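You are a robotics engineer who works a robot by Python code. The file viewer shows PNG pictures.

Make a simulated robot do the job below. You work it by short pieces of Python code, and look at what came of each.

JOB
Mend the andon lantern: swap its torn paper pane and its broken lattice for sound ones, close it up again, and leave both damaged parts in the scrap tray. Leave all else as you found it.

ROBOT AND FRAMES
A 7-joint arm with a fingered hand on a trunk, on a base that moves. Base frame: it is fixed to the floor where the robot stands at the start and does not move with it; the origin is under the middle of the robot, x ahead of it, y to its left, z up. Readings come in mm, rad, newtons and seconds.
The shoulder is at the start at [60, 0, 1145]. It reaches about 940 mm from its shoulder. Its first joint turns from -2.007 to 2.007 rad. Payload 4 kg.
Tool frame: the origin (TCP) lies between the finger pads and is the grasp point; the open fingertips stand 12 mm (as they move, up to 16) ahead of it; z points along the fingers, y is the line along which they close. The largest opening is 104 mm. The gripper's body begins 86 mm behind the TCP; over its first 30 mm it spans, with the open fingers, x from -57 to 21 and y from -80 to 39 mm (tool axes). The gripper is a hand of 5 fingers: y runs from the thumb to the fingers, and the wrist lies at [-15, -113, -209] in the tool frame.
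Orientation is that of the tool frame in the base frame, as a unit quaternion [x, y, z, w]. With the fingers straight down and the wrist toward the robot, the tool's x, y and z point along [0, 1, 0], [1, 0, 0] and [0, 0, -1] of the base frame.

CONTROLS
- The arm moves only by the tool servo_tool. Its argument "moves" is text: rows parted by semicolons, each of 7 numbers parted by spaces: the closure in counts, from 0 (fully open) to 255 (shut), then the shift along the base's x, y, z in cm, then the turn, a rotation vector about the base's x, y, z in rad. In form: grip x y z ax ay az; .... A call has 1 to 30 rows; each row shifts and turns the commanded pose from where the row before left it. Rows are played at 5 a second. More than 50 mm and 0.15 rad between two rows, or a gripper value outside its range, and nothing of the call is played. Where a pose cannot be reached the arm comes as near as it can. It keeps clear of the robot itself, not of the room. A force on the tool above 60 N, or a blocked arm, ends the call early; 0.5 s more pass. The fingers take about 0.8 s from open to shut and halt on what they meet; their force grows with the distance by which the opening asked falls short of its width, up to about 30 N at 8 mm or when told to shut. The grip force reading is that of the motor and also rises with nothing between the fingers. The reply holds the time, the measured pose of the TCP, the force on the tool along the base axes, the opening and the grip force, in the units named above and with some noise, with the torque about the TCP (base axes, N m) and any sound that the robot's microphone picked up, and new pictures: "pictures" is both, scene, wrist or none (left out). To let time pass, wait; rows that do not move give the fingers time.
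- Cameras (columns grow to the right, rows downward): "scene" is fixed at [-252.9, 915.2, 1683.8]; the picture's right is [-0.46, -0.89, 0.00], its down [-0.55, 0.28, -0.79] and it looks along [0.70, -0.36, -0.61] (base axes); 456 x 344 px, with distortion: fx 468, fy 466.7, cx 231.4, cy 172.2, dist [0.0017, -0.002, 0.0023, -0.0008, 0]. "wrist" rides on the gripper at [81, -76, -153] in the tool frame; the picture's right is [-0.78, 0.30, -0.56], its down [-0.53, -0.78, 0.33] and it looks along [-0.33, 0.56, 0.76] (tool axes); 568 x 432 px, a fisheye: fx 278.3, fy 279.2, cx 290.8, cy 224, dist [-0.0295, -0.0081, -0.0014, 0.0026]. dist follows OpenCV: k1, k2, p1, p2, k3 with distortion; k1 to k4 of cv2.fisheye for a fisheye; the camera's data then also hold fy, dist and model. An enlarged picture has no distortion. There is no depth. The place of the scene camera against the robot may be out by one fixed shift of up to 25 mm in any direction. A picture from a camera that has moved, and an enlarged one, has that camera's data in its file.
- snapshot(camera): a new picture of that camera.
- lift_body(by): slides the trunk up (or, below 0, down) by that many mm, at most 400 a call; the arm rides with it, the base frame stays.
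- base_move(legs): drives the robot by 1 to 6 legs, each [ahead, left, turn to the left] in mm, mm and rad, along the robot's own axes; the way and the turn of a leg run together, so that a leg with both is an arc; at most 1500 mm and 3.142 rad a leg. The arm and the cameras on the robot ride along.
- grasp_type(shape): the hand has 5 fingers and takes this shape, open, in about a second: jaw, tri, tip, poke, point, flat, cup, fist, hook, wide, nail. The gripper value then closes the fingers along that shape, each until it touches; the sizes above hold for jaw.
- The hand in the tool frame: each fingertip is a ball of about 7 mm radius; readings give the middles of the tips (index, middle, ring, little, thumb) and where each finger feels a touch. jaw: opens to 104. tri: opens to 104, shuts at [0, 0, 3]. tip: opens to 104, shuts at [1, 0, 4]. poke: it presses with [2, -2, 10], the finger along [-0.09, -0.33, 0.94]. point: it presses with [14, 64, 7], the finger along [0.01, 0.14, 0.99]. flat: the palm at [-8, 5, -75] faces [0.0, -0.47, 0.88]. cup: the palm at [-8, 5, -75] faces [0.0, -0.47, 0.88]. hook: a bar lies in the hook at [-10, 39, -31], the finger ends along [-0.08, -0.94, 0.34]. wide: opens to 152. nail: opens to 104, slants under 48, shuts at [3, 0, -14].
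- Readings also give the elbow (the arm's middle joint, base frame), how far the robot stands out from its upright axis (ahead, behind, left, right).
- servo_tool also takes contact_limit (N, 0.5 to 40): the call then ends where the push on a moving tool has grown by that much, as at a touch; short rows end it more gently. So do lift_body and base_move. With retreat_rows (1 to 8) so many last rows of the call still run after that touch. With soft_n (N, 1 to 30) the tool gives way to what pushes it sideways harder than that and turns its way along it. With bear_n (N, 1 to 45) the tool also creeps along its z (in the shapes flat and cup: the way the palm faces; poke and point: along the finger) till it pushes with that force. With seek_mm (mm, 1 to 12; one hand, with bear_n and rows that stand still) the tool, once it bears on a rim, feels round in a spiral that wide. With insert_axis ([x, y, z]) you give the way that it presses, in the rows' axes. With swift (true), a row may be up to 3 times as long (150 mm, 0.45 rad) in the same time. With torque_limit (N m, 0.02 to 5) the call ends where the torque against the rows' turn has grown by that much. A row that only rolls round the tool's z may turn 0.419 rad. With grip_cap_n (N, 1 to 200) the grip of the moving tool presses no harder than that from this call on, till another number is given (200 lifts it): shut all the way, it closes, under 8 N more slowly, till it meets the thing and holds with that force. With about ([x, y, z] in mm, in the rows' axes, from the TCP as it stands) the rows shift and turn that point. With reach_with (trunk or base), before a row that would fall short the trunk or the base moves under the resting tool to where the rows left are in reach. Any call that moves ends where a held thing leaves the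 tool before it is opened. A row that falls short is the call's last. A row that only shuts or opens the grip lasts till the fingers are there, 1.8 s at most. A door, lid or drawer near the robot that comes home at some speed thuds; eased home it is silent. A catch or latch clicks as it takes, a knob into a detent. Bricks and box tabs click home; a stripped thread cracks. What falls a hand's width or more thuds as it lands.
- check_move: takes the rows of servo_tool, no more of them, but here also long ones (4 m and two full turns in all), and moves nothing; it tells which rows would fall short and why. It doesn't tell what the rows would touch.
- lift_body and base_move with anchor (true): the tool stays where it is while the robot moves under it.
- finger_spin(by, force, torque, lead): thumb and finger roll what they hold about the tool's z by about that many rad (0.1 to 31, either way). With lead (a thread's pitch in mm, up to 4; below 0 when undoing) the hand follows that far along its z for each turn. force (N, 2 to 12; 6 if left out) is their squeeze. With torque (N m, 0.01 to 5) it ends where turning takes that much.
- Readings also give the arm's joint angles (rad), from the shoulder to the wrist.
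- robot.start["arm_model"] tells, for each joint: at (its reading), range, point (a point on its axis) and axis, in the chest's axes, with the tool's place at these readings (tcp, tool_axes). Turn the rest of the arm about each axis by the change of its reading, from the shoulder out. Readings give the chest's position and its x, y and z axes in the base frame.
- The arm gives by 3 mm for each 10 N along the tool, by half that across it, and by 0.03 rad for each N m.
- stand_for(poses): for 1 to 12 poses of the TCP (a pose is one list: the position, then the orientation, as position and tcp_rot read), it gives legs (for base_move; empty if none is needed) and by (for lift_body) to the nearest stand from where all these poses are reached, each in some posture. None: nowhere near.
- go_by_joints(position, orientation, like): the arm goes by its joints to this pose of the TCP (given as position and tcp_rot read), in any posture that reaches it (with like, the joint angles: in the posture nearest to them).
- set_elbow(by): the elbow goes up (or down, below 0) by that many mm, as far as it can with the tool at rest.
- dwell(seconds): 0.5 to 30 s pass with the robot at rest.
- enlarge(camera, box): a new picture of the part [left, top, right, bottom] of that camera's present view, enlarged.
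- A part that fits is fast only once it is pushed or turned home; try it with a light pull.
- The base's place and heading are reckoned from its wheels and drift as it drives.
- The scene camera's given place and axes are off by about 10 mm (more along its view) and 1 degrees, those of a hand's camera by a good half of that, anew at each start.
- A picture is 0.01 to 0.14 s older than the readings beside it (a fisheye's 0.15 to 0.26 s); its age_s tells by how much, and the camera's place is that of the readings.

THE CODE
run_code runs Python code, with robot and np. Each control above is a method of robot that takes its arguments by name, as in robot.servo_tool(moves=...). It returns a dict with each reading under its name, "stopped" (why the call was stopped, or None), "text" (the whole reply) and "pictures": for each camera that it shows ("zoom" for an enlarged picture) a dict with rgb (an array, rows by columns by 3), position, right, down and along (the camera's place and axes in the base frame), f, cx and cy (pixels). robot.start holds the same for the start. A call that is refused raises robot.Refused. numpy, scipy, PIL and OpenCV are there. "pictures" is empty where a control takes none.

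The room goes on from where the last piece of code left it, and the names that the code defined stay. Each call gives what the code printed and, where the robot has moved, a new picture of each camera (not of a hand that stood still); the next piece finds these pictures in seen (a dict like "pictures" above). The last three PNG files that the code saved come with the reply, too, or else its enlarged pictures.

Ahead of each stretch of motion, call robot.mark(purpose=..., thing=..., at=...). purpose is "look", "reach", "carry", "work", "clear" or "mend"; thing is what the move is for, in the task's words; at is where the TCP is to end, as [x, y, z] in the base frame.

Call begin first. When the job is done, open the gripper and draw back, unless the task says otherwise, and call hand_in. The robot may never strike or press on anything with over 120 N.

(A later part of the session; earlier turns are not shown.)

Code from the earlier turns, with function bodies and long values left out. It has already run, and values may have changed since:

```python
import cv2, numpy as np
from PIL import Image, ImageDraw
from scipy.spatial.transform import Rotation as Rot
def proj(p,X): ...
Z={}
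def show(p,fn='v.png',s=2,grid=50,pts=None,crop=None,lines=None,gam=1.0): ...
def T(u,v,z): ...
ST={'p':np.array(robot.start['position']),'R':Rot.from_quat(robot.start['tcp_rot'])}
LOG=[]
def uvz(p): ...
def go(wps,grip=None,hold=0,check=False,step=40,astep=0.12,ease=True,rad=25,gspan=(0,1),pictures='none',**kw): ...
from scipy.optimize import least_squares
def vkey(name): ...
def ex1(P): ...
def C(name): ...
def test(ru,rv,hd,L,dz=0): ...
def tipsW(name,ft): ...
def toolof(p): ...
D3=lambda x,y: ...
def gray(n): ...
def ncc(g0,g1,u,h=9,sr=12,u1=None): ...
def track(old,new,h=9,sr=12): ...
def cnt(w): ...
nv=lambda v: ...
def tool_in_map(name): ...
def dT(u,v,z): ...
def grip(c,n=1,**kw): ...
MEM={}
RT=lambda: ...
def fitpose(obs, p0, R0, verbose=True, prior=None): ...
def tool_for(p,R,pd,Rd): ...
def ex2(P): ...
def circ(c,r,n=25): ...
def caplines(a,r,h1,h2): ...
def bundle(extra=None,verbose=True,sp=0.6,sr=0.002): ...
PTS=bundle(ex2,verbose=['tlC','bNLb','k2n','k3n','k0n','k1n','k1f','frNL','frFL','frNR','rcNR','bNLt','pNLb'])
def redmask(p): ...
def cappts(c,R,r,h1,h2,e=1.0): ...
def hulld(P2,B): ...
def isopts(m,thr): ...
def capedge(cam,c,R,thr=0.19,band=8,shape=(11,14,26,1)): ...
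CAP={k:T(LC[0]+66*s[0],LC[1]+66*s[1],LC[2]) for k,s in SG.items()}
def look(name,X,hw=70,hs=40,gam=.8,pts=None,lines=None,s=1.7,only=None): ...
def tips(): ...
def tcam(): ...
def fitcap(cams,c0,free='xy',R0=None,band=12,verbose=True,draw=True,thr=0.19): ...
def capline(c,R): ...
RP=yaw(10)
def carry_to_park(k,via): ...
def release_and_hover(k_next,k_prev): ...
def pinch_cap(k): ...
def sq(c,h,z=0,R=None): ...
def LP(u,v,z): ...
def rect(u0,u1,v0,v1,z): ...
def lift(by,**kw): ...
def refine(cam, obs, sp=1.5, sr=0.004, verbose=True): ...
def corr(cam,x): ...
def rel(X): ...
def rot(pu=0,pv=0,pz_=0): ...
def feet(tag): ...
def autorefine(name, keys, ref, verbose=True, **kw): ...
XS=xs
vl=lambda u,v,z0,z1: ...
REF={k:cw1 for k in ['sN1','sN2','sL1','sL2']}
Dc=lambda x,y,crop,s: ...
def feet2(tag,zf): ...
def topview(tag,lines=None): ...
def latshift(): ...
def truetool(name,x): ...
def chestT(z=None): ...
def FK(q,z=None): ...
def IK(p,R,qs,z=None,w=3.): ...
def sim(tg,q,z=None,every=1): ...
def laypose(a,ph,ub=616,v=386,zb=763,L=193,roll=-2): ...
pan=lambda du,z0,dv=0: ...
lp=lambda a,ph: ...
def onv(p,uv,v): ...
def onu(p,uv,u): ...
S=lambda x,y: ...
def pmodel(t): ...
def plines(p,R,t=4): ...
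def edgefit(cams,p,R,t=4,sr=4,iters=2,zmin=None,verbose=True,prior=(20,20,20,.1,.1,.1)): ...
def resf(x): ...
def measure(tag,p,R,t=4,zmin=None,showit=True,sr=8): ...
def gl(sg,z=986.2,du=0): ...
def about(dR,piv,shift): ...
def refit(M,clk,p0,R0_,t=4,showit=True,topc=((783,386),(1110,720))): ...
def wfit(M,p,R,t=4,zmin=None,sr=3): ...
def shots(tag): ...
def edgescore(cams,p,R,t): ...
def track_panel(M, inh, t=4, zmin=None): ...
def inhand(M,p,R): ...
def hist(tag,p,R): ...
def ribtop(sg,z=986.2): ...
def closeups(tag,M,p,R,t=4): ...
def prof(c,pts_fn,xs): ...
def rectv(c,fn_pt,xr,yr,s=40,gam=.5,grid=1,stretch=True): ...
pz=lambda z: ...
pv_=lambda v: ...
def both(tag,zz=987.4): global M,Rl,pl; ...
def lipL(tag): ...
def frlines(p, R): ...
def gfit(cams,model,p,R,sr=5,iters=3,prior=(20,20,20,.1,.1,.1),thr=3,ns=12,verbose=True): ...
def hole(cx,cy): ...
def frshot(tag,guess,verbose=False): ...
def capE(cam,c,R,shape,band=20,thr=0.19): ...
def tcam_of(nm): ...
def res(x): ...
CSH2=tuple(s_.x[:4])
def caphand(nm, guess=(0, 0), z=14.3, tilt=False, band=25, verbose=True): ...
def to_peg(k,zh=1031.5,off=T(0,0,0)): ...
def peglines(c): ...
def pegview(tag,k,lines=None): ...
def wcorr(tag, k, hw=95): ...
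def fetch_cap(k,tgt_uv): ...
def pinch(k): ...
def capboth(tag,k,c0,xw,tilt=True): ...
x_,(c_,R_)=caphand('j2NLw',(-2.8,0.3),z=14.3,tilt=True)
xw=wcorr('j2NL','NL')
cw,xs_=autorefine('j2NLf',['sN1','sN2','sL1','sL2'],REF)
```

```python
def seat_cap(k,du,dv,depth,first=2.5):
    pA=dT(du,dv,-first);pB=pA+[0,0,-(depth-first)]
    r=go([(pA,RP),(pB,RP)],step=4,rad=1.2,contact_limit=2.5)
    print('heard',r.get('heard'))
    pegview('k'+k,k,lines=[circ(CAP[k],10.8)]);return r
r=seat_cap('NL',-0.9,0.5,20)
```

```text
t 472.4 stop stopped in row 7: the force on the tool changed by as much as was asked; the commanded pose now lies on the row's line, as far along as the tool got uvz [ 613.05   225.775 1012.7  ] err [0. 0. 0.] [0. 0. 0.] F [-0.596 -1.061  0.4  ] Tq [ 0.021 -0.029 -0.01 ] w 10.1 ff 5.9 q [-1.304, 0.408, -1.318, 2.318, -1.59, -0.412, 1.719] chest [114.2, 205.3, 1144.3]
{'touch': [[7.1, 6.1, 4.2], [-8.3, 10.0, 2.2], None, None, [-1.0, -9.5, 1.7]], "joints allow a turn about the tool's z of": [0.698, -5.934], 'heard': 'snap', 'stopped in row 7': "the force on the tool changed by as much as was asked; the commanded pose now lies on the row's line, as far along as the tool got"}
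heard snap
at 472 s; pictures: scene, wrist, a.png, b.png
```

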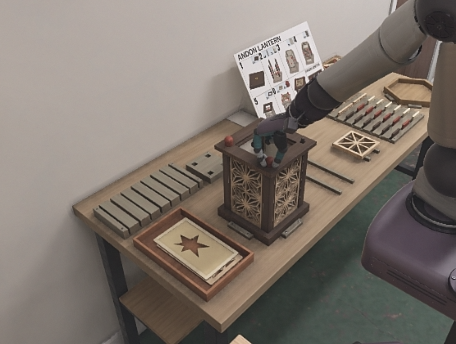

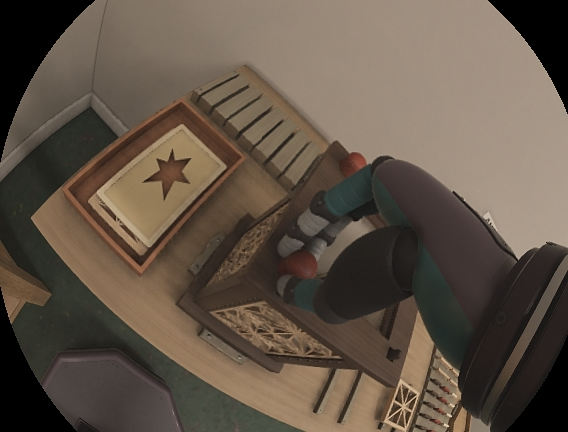

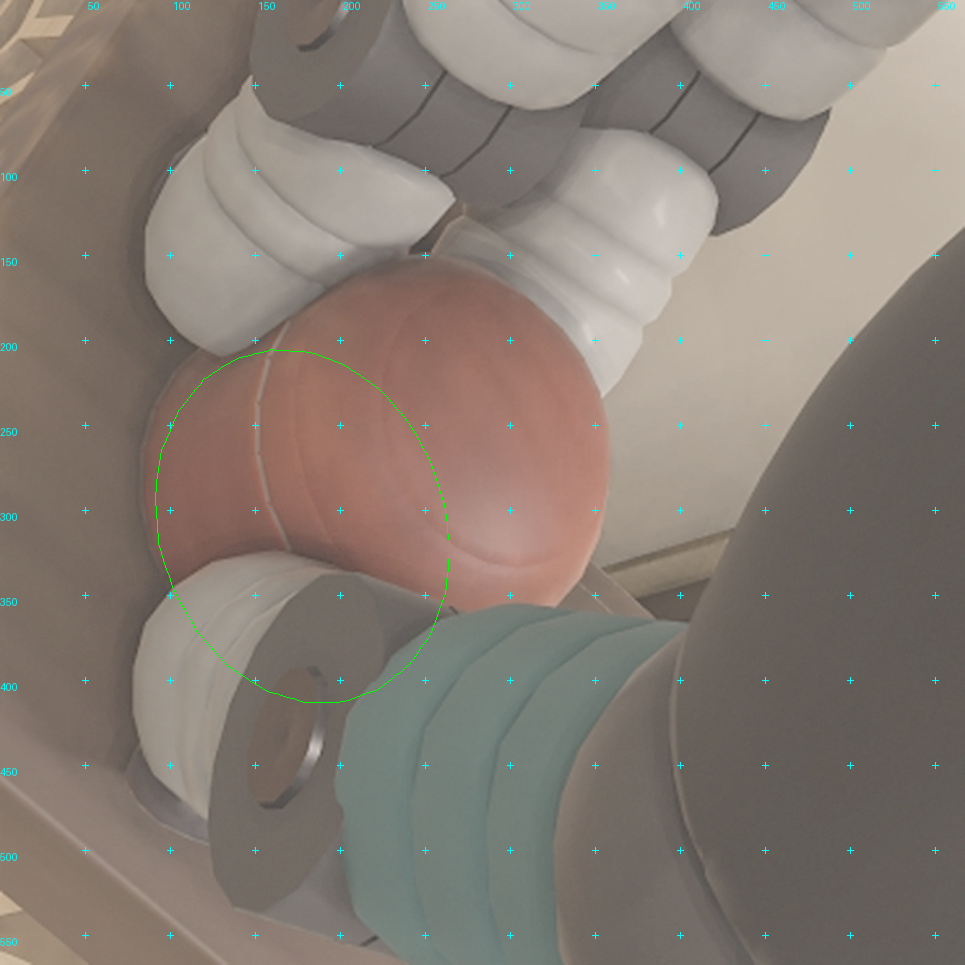

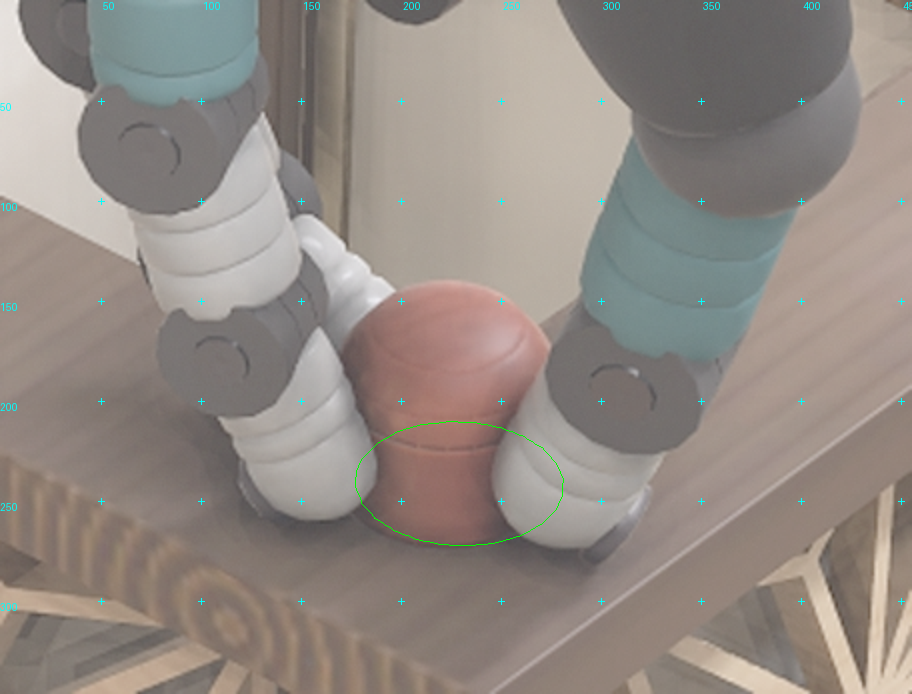

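```python
def pinch2(k,x_):
    d=RP.apply([x_[0]-0.8,x_[1]-0.6,0]);d[2]=0;print('trim',uvz(d))
    assert np.linalg.norm(d)<4
    if np.linalg.norm(d)>0.6: go([(ST['cp']+d,RP)],grip=cnt(31),step=5)
    ok=pinch(k)
    look('i'+k,ST['p']+[0,0,-2],only='w',hw=45);x_,_=caphand('i'+k+'w',(0.6,0.5),z=14.3)
    return ok,x_
def hover_meas(tag,k,x_):
    pegview(tag,k)
    x_,(c_,R_)=caphand(tag+'w',tuple(x_[:2]),z=14.3,tilt=True);print('cap by wrist',rel(c_))
    xw=wcorr(tag,k)
    return capboth(tag,k,c_+xw[:3],xw)
x_=fetch_cap('FR',(815.3,-120.0))
ok,x_=pinch2('FR',x_)
if ok:
    r=to_peg('FR',off=RP.apply([0.3-x_[0],0.6-x_[1],0])+T(0.3,1.0,0))
    cb,Rb=hover_meas('jFR','FR',x_)
```

```text
t 473.9 stop None uvz [ 612.956  225.808 1011.7  ] err [-0.094  0.034 -1.   ] [0. 0. 0.] F [-0.462  0.486  0.2  ] Tq [-0.032  0.001 -0.02 ] w 39.6 ff 0.1 q [-1.304, 0.408, -1.318, 2.32, -1.588, -0.412, 1.716] chest [114.2, 205.4, 1144.3]
{'mean force': [0.11, -0.16, 0.46], "joints allow a turn about the tool's z of": [0.698, -5.934]}
[[9.4, 26.0, 4.4], [-9.6, 25.3, 4.4], [-25.3, -7.3, -56.3], [-35.6, -8.1, -62.2], [1.1, -28.5, 3.1]]
18 rows: every row is in reach
t 479.0 stop None uvz [ 815.529 -121.774  799.6  ] err [ 0.229 -1.774  0.1  ] [-0.002  0.004 -0.   ] F [-0.771  0.81  -0.4  ] Tq [ 0.025 -0.02   0.   ] w 39.7 ff 0.2 q [0.195, 1.346, -0.717, 1.201, -1.379, -0.881, 1.365] chest [115.2, 204.2, 1144.7]
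{'mean force': [0.08, 0.21, -0.14], "joints allow a turn about the tool's z of": [0.873, -1.047]}
elbow [ 570.   89. 1220.]
gFRw in hand [ 0.8  -1.73] [] n 705 med 0.34
z 799.9574136895441 799.6 799.5 cap [ 812.946 -122.825  759.579]
[ -2.401  -0.389 -26.086]
t 480.3 stop None uvz [ 812.776 -120.567  773.8  ] err [-0.124 -0.178  0.386] [-0.002  0.004 -0.   ] F [ 0.512  0.24  -0.9  ] Tq [ 0.009 -0.035 -0.02 ] w 39.7 ff 0.0 q [0.211, 1.395, -0.693, 1.176, -1.344, -0.859, 1.326] chest [115.2, 204.2, 1144.7]
{'mean force': [-0.14, 0.0, 0.17], "joints allow a turn about the tool's z of": [0.873, -1.047]}
g2FRw in hand [ 0.05 -0.02] [] n 727 med 1.04
trim [-0.48  -0.845  0.   ]
t 481.6 stop None uvz [ 812.65  -121.797  774.4  ] err [ 0.231 -0.563  0.986] [-0.002  0.004 -0.   ] F [-0.264 -0.436 -0.5  ] Tq [ 0.021 -0.029 -0.01 ] w 32.2 ff 0.0 q [0.213, 1.395, -0.695, 1.176, -1.344, -0.86, 1.326] chest [115.2, 204.2, 1144.7]
{"joints allow a turn about the tool's z of": [0.873, -1.047]}
t 483.1 stop None uvz [ 812.65  -121.797  774.4  ] err [ 0.231 -0.563  0.986] [-0.002  0.001  0.002] F [-0.734 -0.266 -0.6  ] Tq [0.001 0.032 0.02 ] w 17.8 ff 4.4 q [0.213, 1.395, -0.695, 1.176, -1.344, -0.86, 1.326] chest [115.2, 204.2, 1144.7]
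{'mean force': [0.06, 0.12, -0.12], 'touch': [[4.6, 10.6, 3.3], [-3.7, 9.5, 3.0], None, None, [0.3, -9.4, 1.0]], "joints allow a turn about the tool's z of": [0.873, -1.047]}
[[7.5, 15.2, 4.3], [-9.0, 13.2, 3.0], [-24.9, -7.1, -58.6], [-36.1, -7.7, -65.0], [0.3, -15.1, 1.9]]
even pinch True
iFRw in hand [ 0.62 -0.79] [] n 588 med 0.56
14 rows: every row is in reach
t 487.5 stop None uvz [ 747.348   87.746 1030.7  ] err [ 1.067 -0.084 -0.8  ] [-0.003  0.002 -0.   ] F [-0.29  -0.214  1.   ] Tq [-0.025  0.02   0.01 ] w 15.6 ff 4.1 q [-0.524, 0.658, -1.028, 1.838, -1.716, -0.775, 1.703] chest [115.0, 206.5, 1143.5]
{'mean force': [0.14, 0.09, -0.13], 'touch': [[6.3, 11.1, 3.4], [-4.3, 8.6, 3.2], None, None, [1.0, -9.7, 2.8]], "joints allow a turn about the tool's z of": [0.873, -5.585]}
[[9.2, 15.6, 4.6], [-9.0, 11.8, 4.1], [-25.2, -5.6, -63.5], [-35.4, -5.8, -68.0], [1.4, -15.7, 2.6]] elbow [ 420.  261. 1422.]
jFRw in hand [ 0.85 -0.04] [ 1.9 -3. ] n 718 med 0.41
cap by wrist [  68.065  -65.921 1017.072]
gfit [680.37 153.24 999.12] rel [  1.27  -0.06 999.12] rot [0.51 0.02 0.09] n 55 med 0.04
camera shift [-1.5  -0.16 -0.31]
cap base [  66.89  -66.41 1015.44] axis lean (u,v) deg [4.4 1.7] n [718, 287] med 0.54
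at 488 s; pictures: scene, wrist, c.png, a.png, b.png
```

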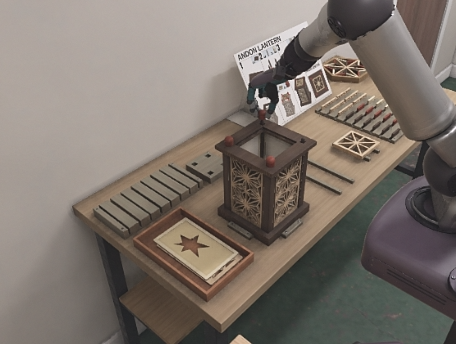

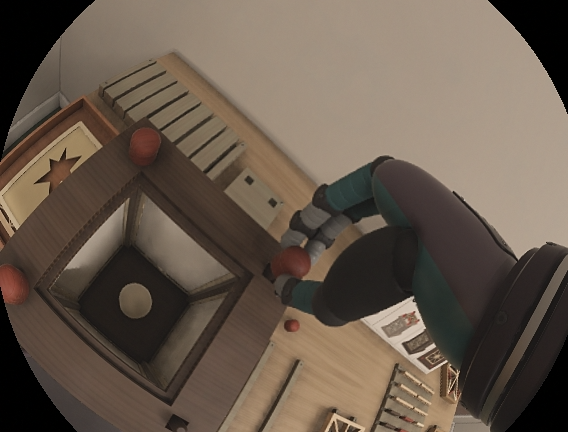

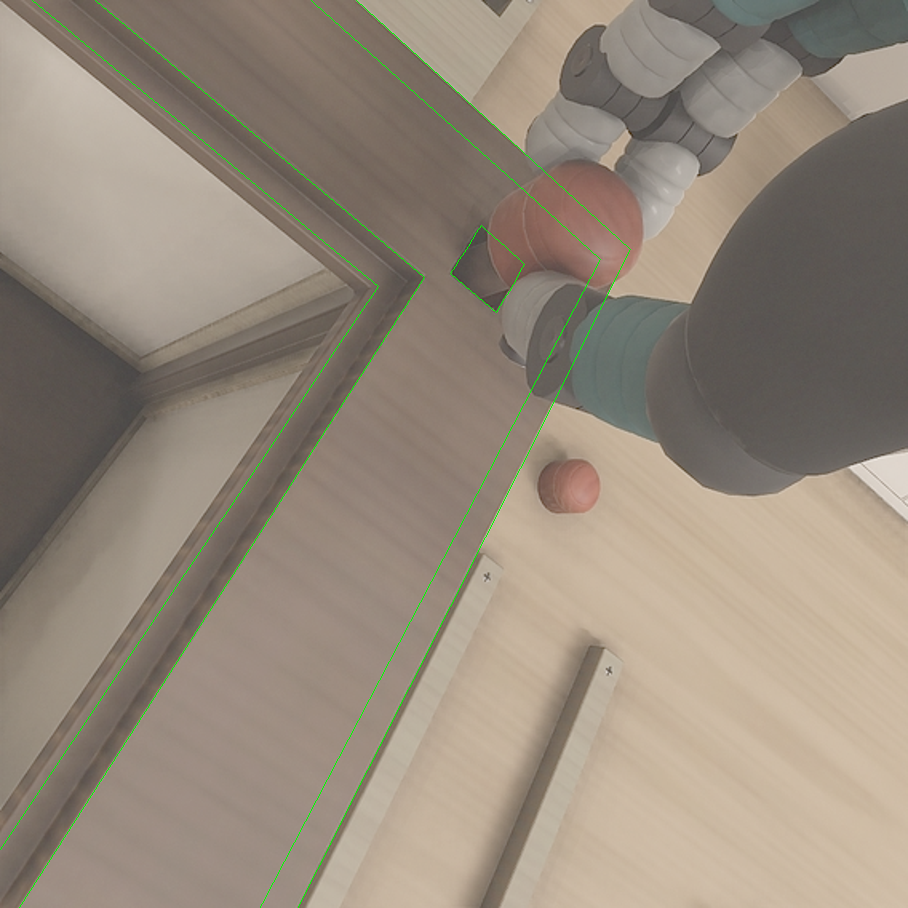

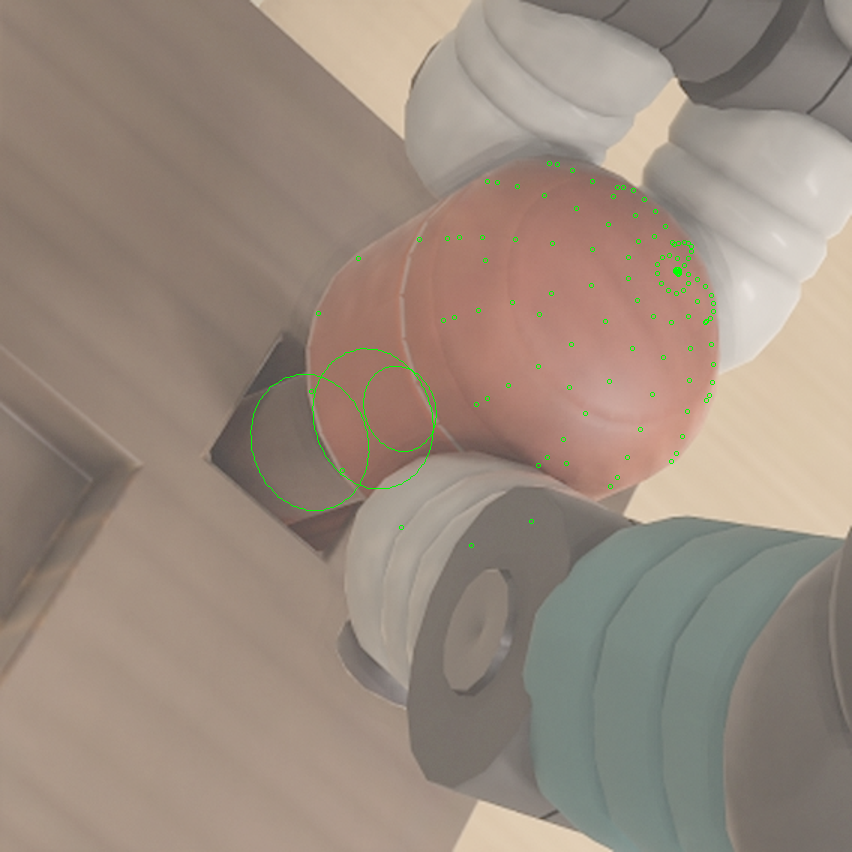

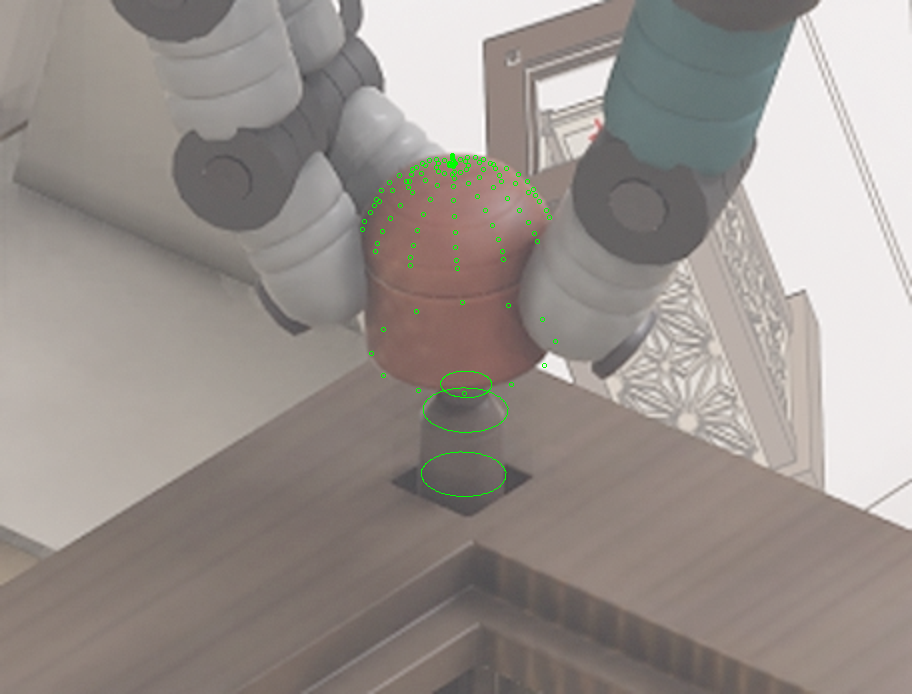

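```python
r=seat_cap('FR',-1.0,0.4,21)
```

```text
t 489.9 stop stopped in row 8: the force on the tool changed by as much as was asked; the commanded pose now lies on the row's line, as far along as the tool got uvz [ 745.153   87.263 1013.3  ] err [0. 0. 0.] [0. 0. 0.] F [ 0.802  0.455 -0.2  ] Tq [-0.023 -0.034  0.05 ] w 15.1 ff 4.7 q [-0.499, 0.682, -0.991, 1.861, -1.653, -0.756, 1.637] chest [115.1, 206.5, 1143.4]
{'touch': [[5.9, 10.7, 4.0], [-4.4, 8.7, 3.2], None, None, [-0.1, -9.4, 2.4]], "joints allow a turn about the tool's z of": [0.873, -5.585], 'heard': 'snap', 'stopped in row 8': "the force on the tool changed by as much as was asked; the commanded pose now lies on the row's line, as far along as the tool got"}
heard snap
at 490 s; pictures: scene, wrist, a.png, b.png
```

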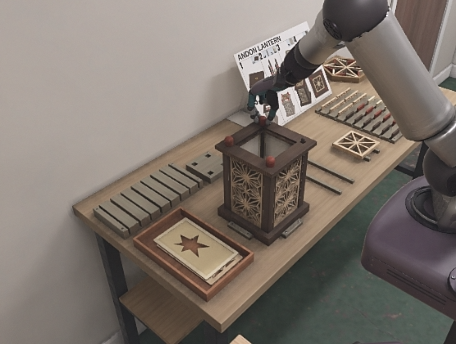

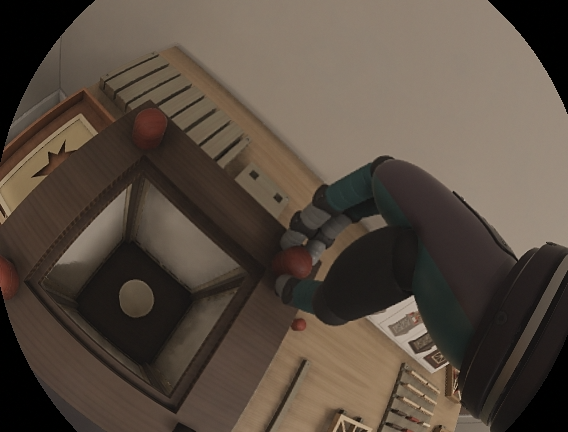

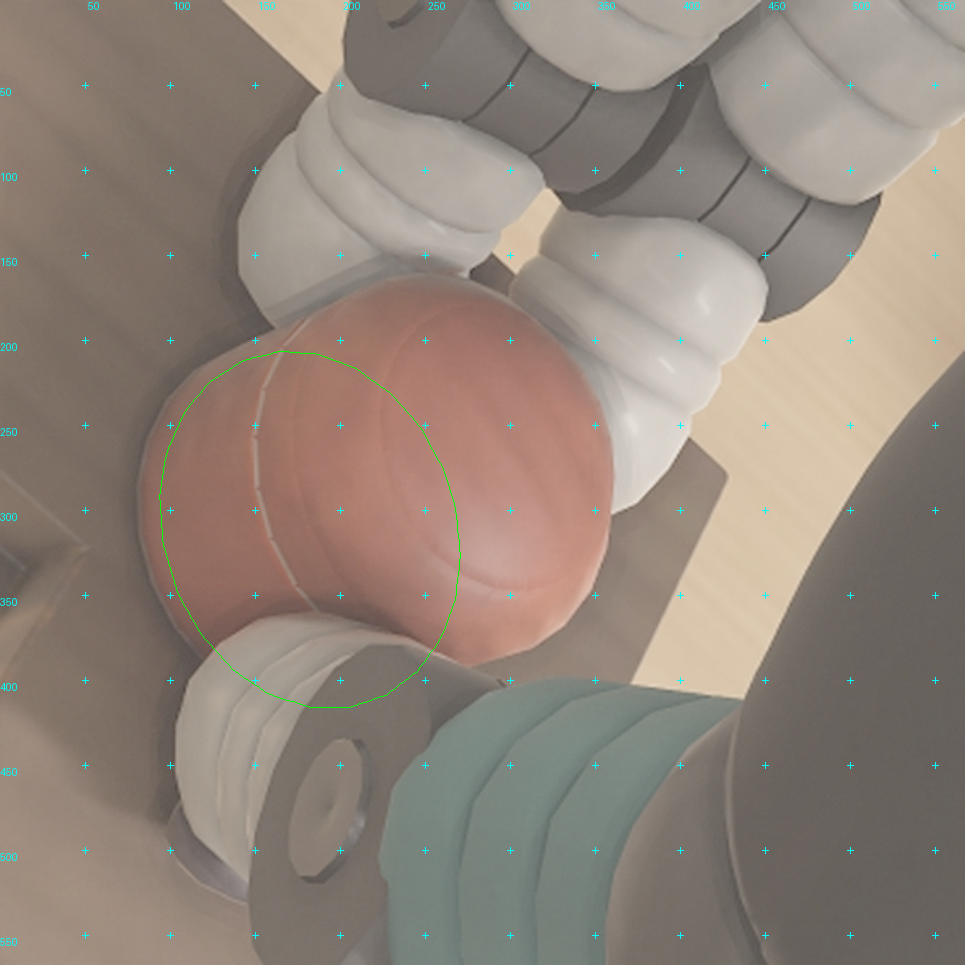

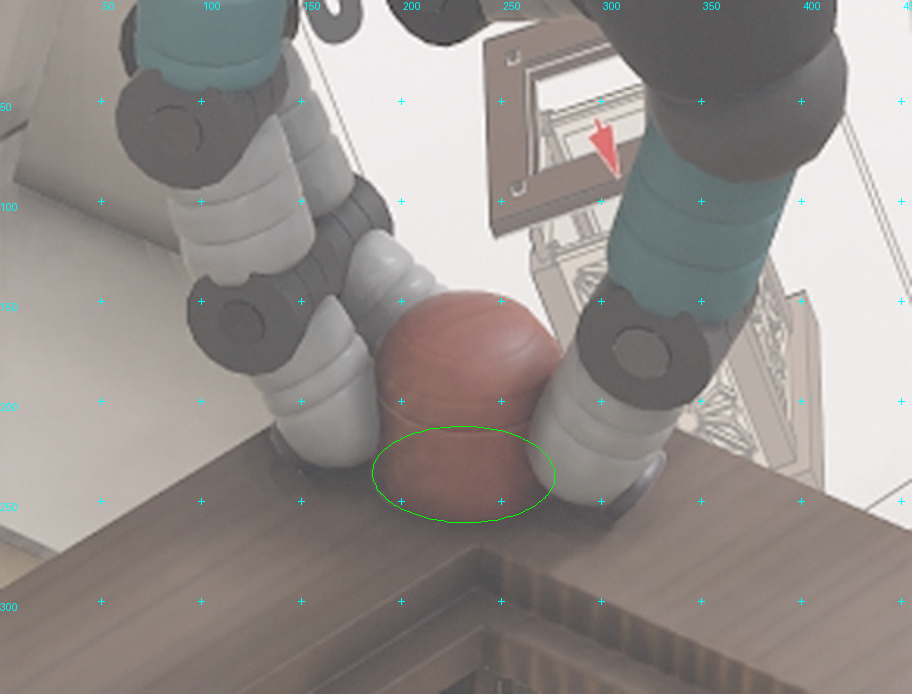

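```python
x_=fetch_cap('NR',(813.5,-77.5))
ok,x_=pinch2('NR',x_+np.array([-0.0,0]))
if ok:
    r=to_peg('NR',off=RP.apply([0.3-x_[0],0.6-x_[1],0])+T(0,1.0,0))
    cb,Rb=hover_meas('jNR','NR',x_)
```

```text
t 491.5 stop None uvz [ 745.221   87.451 1013.5  ] err [0.068 0.188 0.2  ] [0. 0. 0.] F [0.042 0.41  0.   ] Tq [ 0.028 -0.01   0.02 ] w 37.8 ff 0.1 q [-0.501, 0.682, -0.991, 1.861, -1.653, -0.756, 1.639] chest [115.0, 206.5, 1143.5]
{'mean force': [0.11, 0.04, 0.09], "joints allow a turn about the tool's z of": [0.873, -5.585]}
[[8.0, 25.5, 4.0], [-7.9, 25.5, 3.5], [-24.8, -7.4, -56.4], [-36.0, -8.2, -62.2], [-0.1, -26.7, 3.1]]
14 rows: every row is in reach
t 495.3 stop None uvz [812.177 -77.184 797.7  ] err [-1.323  0.316 -1.8  ] [0.003 0.001 0.001] F [0.674 0.394 0.1  ] Tq [ 0.032 -0.001  0.   ] w 37.8 ff 0.0 q [0.103, 1.312, -0.702, 1.316, -1.304, -0.841, 1.307] chest [115.3, 203.3, 1146.0]
{'mean force': [0.36, 0.13, -0.02], "joints allow a turn about the tool's z of": [0.873, -1.396]}
elbow [ 573.  120. 1238.]
gNRw in hand [-1.84  0.47] [] n 766 med 0.45
z 798.4598803098077 797.7 799.5 cap [813.525 -80.752 759.207]
[  0.441  -2.493 -24.953]
t 497.1 stop None uvz [814.432 -80.656 773.8  ] err [ 0.49  -0.663 -0.747] [0.003 0.001 0.001] F [ 0.214 -0.29  -0.2  ] Tq [0.023 0.034 0.02 ] w 37.8 ff 0.1 q [0.126, 1.365, -0.681, 1.274, -1.274, -0.826, 1.281] chest [115.3, 203.3, 1146.0]
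{'mean force': [-0.05, 0.1, -0.13], "joints allow a turn about the tool's z of": [2.618, -1.222]}
g2NRw in hand [1.88 0.27] [] n 753 med 0.65
trim [-0.514  1.01   0.   ]
t 498.2 stop None uvz [812.888 -77.866 774.6  ] err [-0.54   1.117  0.053] [0.003 0.001 0.001] F [ 0.692 -0.144  0.6  ] Tq [ 0.025 -0.02  -0.01 ] w 31.0 ff 0.0 q [0.122, 1.361, -0.679, 1.283, -1.271, -0.824, 1.276] chest [115.3, 203.3, 1146.0]
{"joints allow a turn about the tool's z of": [2.618, -1.222]}
t 499.9 stop None uvz [812.82  -78.054 774.6  ] err [-0.608  0.929  0.053] [0.003 0.001 0.001] F [0.034 0.094 1.1  ] Tq [-0.019  0.007  0.   ] w 14.7 ff 5.1 q [0.122, 1.361, -0.679, 1.283, -1.271, -0.824, 1.276] chest [115.3, 203.3, 1146.0]
{'mean force': [0.04, 0.08, 0.08], 'touch': [[4.8, 9.3, 3.3], [-5.2, 9.5, 3.7], None, None, [0.9, -11.7, 1.5]], "joints allow a turn about the tool's z of": [2.618, -1.222]}
[[8.8, 13.5, 4.2], [-8.2, 14.0, 4.3], [-24.3, -6.2, -61.3], [-36.0, -8.0, -65.5], [0.0, -17.4, 2.7]]
even pinch True
iNRw in hand [-0.89 -0.3 ] [] n 497 med 0.92
15 rows: every row is in reach
t 503.8 stop None uvz [ 614.6     90.823 1030.6  ] err [ 1.354  1.597 -0.9  ] [0.003 0.001 0.001] F [-0.222 -0.026 -0.6  ] Tq [ 0.009 -0.003  0.01 ] w 15.3 ff 6.2 q [-0.733, 0.3, -1.199, 2.255, -1.778, -0.607, 1.478] chest [114.8, 204.9, 1146.3]
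{'mean force': [-0.14, 0.13, -0.38], 'touch': [[5.9, 9.3, 2.5], [-5.6, 10.3, 2.3], None, None, [0.3, -10.2, 2.0]], "joints allow a turn about the tool's z of": [1.047, -5.585]}
[[8.8, 13.5, 4.2], [-8.6, 12.7, 4.5], [-24.6, -3.9, -65.7], [-37.3, -4.3, -70.9], [0.1, -16.0, 2.4]] elbow [ 313.  223. 1481.]
jNRw in hand [-0.17  0.22] [4.1 4.3] n 731 med 0.79
cap by wrist [ -65.094  -62.592 1015.33 ]
gfit [ 677.66  155.44 1001.83] rel [  -1.44    2.14 1001.83] rot [-0.11 -0.14 -0.22] n 31 med 0.2
camera shift [ 1.58 -2.27 -3.59]
cap base [ -64.42  -63.76 1015.85] axis lean (u,v) deg [-5.5  1. ] n [731, 302] med 0.73
at 504 s; pictures: scene, wrist, c.png, a.png, b.png
```

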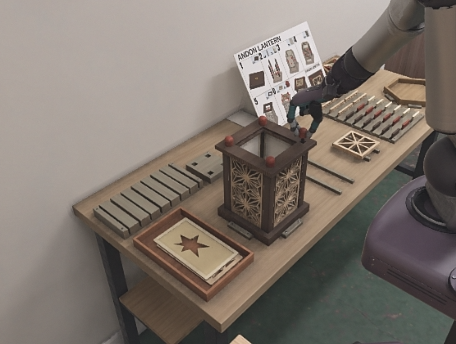

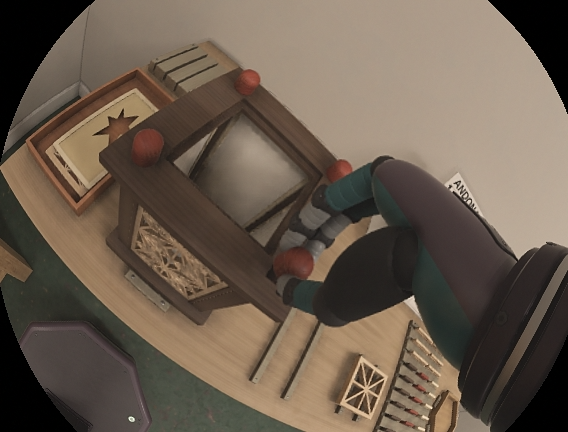

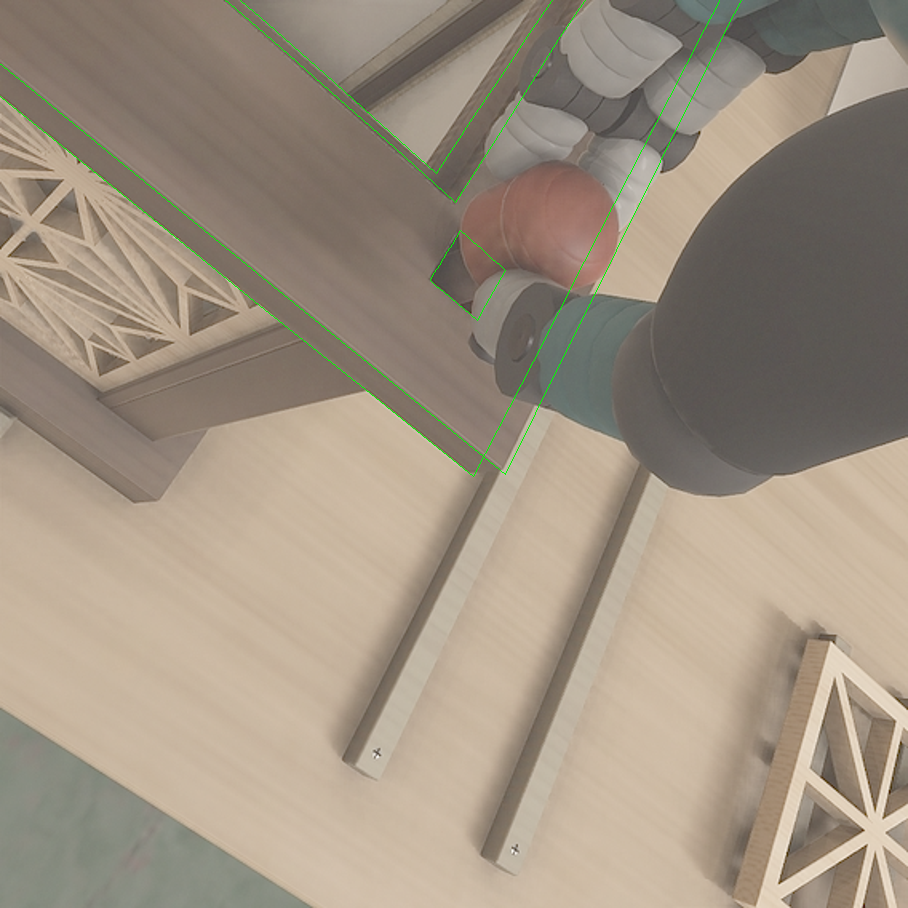

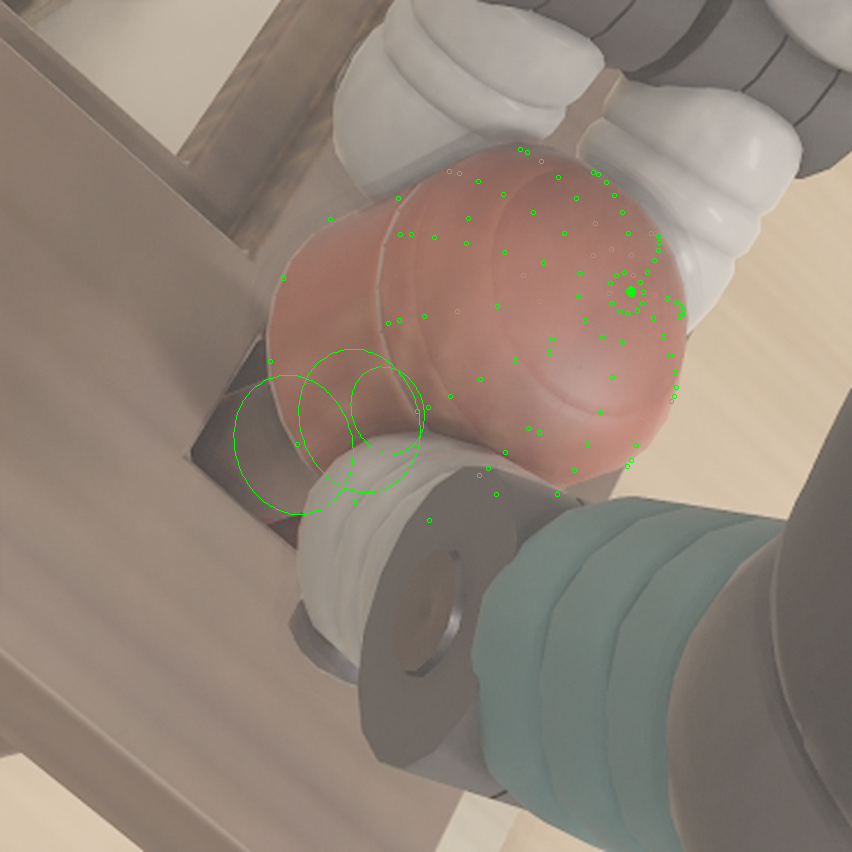

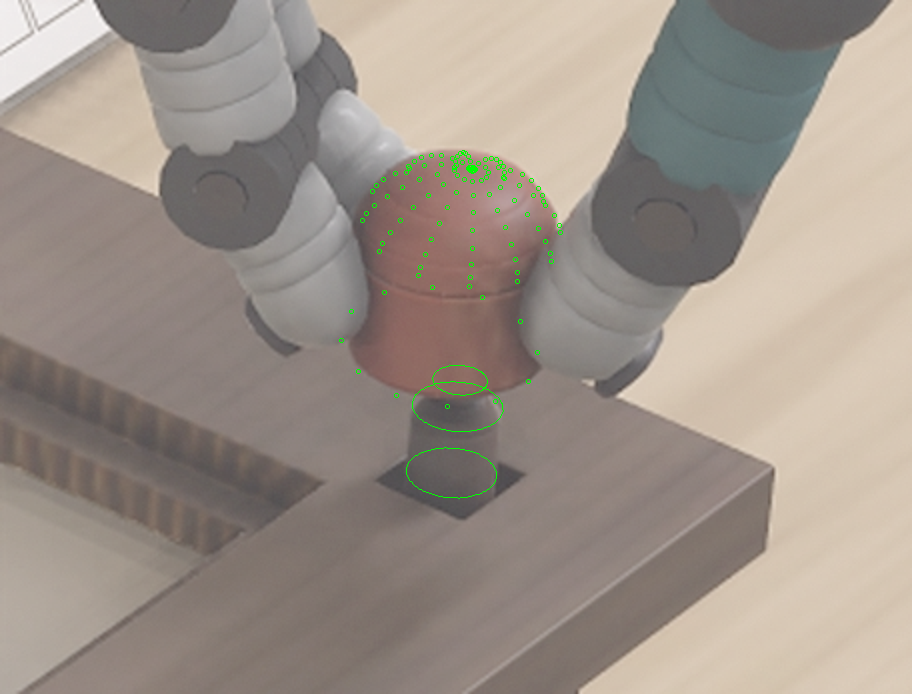

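```python
r=seat_cap('NR',-0.8,-2.3,21.5,first=2)
```

```text
t 506.2 stop stopped in row 8: the force on the tool changed by as much as was asked; the commanded pose now lies on the row's line, as far along as the tool got uvz [ 612.462   87.555 1011.7  ] err [0. 0. 0.] [0. 0. 0.] F [0.128 0.06  0.5  ] Tq [ 0.008 -0.067  0.02 ] w 15.7 ff 6.2 q [-0.648, 0.36, -1.131, 2.274, -1.649, -0.635, 1.354] chest [114.8, 204.9, 1146.3]
{'touch': [[6.0, 8.5, 4.1], [-4.9, 10.3, 7.2], None, None, [-0.1, -10.6, 1.4]], "joints allow a turn about the tool's z of": [0.524, -5.585], 'heard': 'snap', 'stopped in row 8': "the force on the tool changed by as much as was asked; the commanded pose now lies on the row's line, as far along as the tool got"}
heard snap
at 506 s; pictures: scene, wrist, a.png, b.png
```

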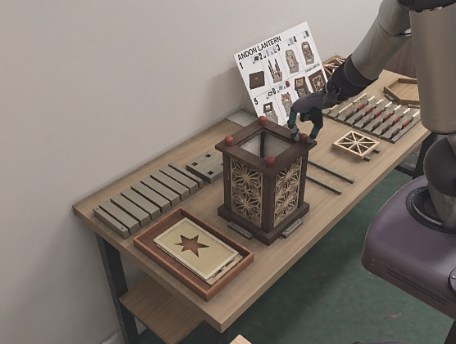

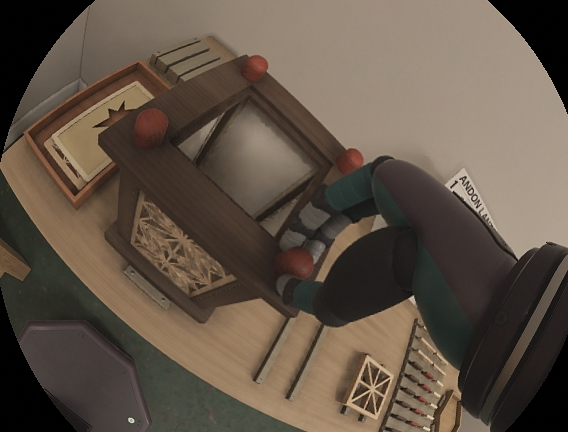

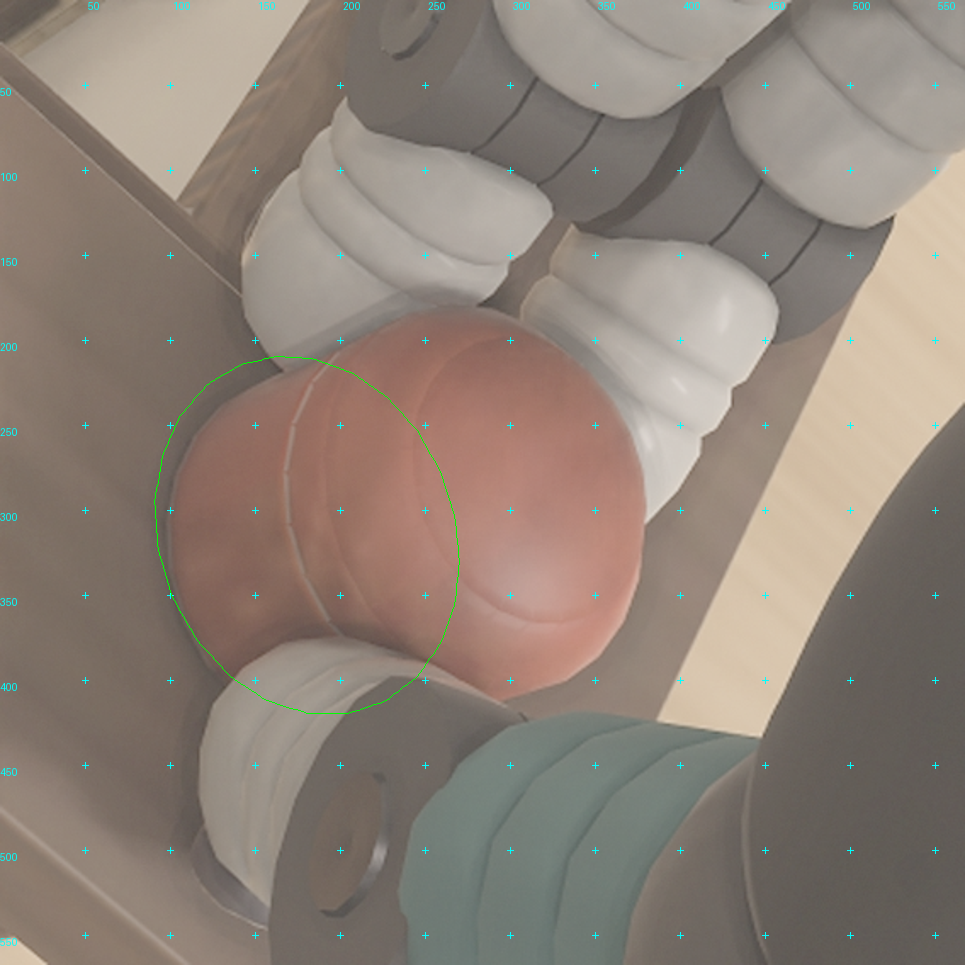

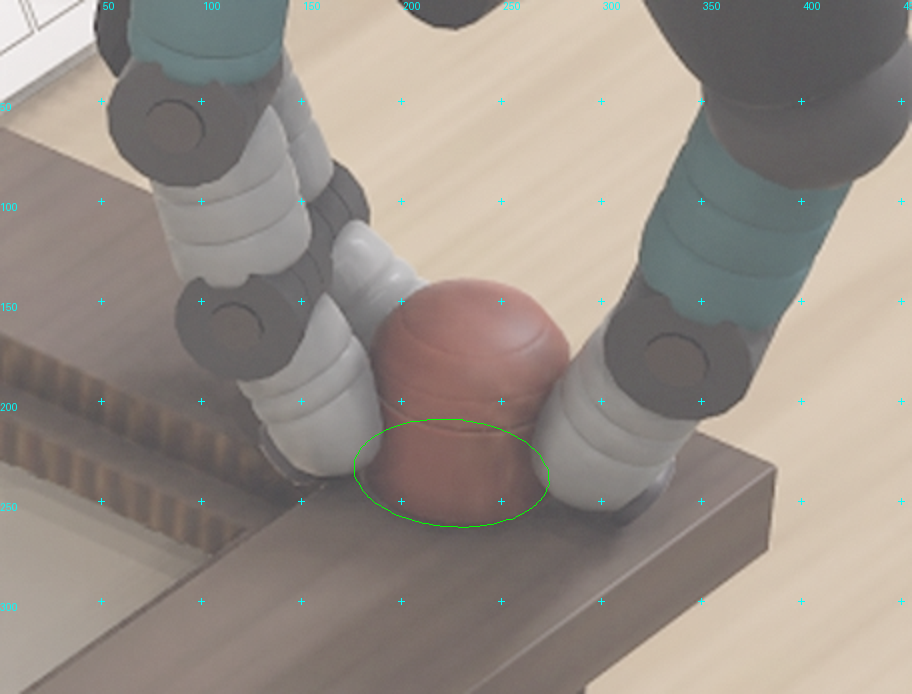

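```python
robot.mark(purpose='clear',thing='cap',at=[float(x) for x in dT(0,0,50)])
r=grip(cnt(38),1)
for i in range(5,14):
    r_=LOG[i];ft=r_['fingertips'];tc=r_.get('touch');print(i,uvz(np.array(r_['position'])).round(1),r_['grip_width'],r_['finger_force'],[ft[j] for j in (0,1,4)],tc)
ims=[Image.fromarray(Z[n_]['rgb']).resize((480,480)) for n_ in ['w4_tl','w5_tl','w6_tl','w7_tl','w8_tl','w9_tl']]
I=Image.new('RGB',(1440,960))
for i,im in enumerate(ims): I.paste(im,((i%3)*480,(i//3)*480))
I.save('a.png')
ims=[Image.fromarray(Z[n_]['rgb']).resize((684,516)) for n_ in ['s4','s5','s7','s8']]
I=Image.new('RGB',(1368,1032))
for i,im in enumerate(ims): I.paste(im,((i%2)*684,(i//2)*516))
I.save('b.png')
print(MEM['tl_park'],MEM['tl_pick']);print({k_:uvz(PTS[k_]).round(1) for k_ in PTS if k_.startswith('tl')})
```

```text
t 508.4 stop None uvz [ 612.342   87.811 1012.5  ] err [-0.12   0.256  0.8  ] [0.001 0.002 0.   ] F [-1.223  0.442 -0.8  ] Tq [0.016 0.015 0.   ] w 39.3 ff 0.0 q [-0.646, 0.361, -1.131, 2.274, -1.649, -0.639, 1.351] chest [114.8, 204.9, 1146.3]
{'mean force': [0.16, -0.07, -0.03], 'touch': [None, [-12.4, 24.8, 11.8], None, None, None], "joints allow a turn about the tool's z of": [0.524, -5.585]}
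[[8.7, 26.4, 4.5], [-8.0, 26.7, 4.2], [-25.0, -6.4, -55.7], [-35.9, -8.1, -62.3], [-0.4, -26.6, 2.7]]
5 [ 678.1  153.3 1030. ] 54.2 0.1 [[-0.2, 34.4, 4.1], [-8.3, -5.0, -47.2], [-0.1, -35.9, 3.4]] None
6 [ 681.8  156.6 1005.1] 56.4 0.0 [[-0.2, 34.4, 4.1], [-8.3, -5.0, -47.2], [-0.1, -35.9, 3.4]] None
7 [ 680.1  155.  1004.6] 37.2 0.2 [[-0.2, 25.1, 3.6], [-8.3, -5.0, -47.2], [-0.4, -28.0, 3.1]] None
8 [ 680.5  155.7 1006.6] 10.5 0.1 [[-0.6, 18.4, 6.0], [-8.3, -5.0, -47.2], [-0.4, -21.7, 5.6]] [[-1.3, 17.6, 4.8], None, None, None, [-0.8, -20.0, 4.9]]
9 [ 681.3  155.2 1050.2] 0.0 7.8 [[0.1, 14.4, 5.5], [-8.4, -3.0, -57.7], [-1.1, -22.5, 6.9]] [[1.8, 13.0, 4.8], None, None, None, [-0.4, -21.3, 4.1]]
10 [ 651.2 -294.5  797.2] 0.0 7.5 [[0.1, 14.4, 5.5], [-8.4, -3.0, -57.7], [-2.1, -22.0, 6.0]] [[1.9, 11.8, 4.2], None, None, None, [-2.2, -20.2, 4.1]]
11 [ 650.9 -295.8  784.1] 0.0 7.9 [[1.1, 13.4, 5.8], [-8.4, -3.0, -57.7], [-2.1, -22.0, 6.0]] [[0.9, 12.1, 4.2], None, None, None, [-1.3, -21.6, 4.0]]
12 [ 650.6 -295.5  784. ] 53.1 0.1 [[-0.7, 33.5, 3.7], [-9.1, -3.6, -47.1], [0.1, -33.9, 2.7]] None
13 [ 649.  -296.2  812.6] 52.4 0.1 [[-0.7, 33.5, 3.7], [-9.1, -3.6, -47.1], [0.1, -33.9, 2.7]] None
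(array([712.7, -57.1, 784.1]), Rotation.from_matrix(array([[-0.632,  0.772, -0.062],
                            [ 0.772,  0.635,  0.038],
                            [ 0.068, -0.024, -0.997]])), array([712.7, -57.1, 784.1])) (array([ 587. ,  376.8, 1004.6]), Rotation.from_matrix(array([[-0.672,  0.741, -0.004],
                            [ 0.741,  0.672, -0.   ],
                            [ 0.003, -0.003, -1.   ]])), array([ 587.1,  377.6, 1006.6]))
{'tlC': array([ 679.3,  153.1, 1006.6]), 'tlFL': array([ 734.9,  208.3, 1006.6]), 'tlFR': array([ 734.3,   97.7, 1006.5]), 'tlNL': array([ 624.1,  208.5, 1006.6]), 'tlNR': array([ 624.2,   98.1, 1006.6])}
at 508 s; pictures: scene, wrist, a.png, b.png
```

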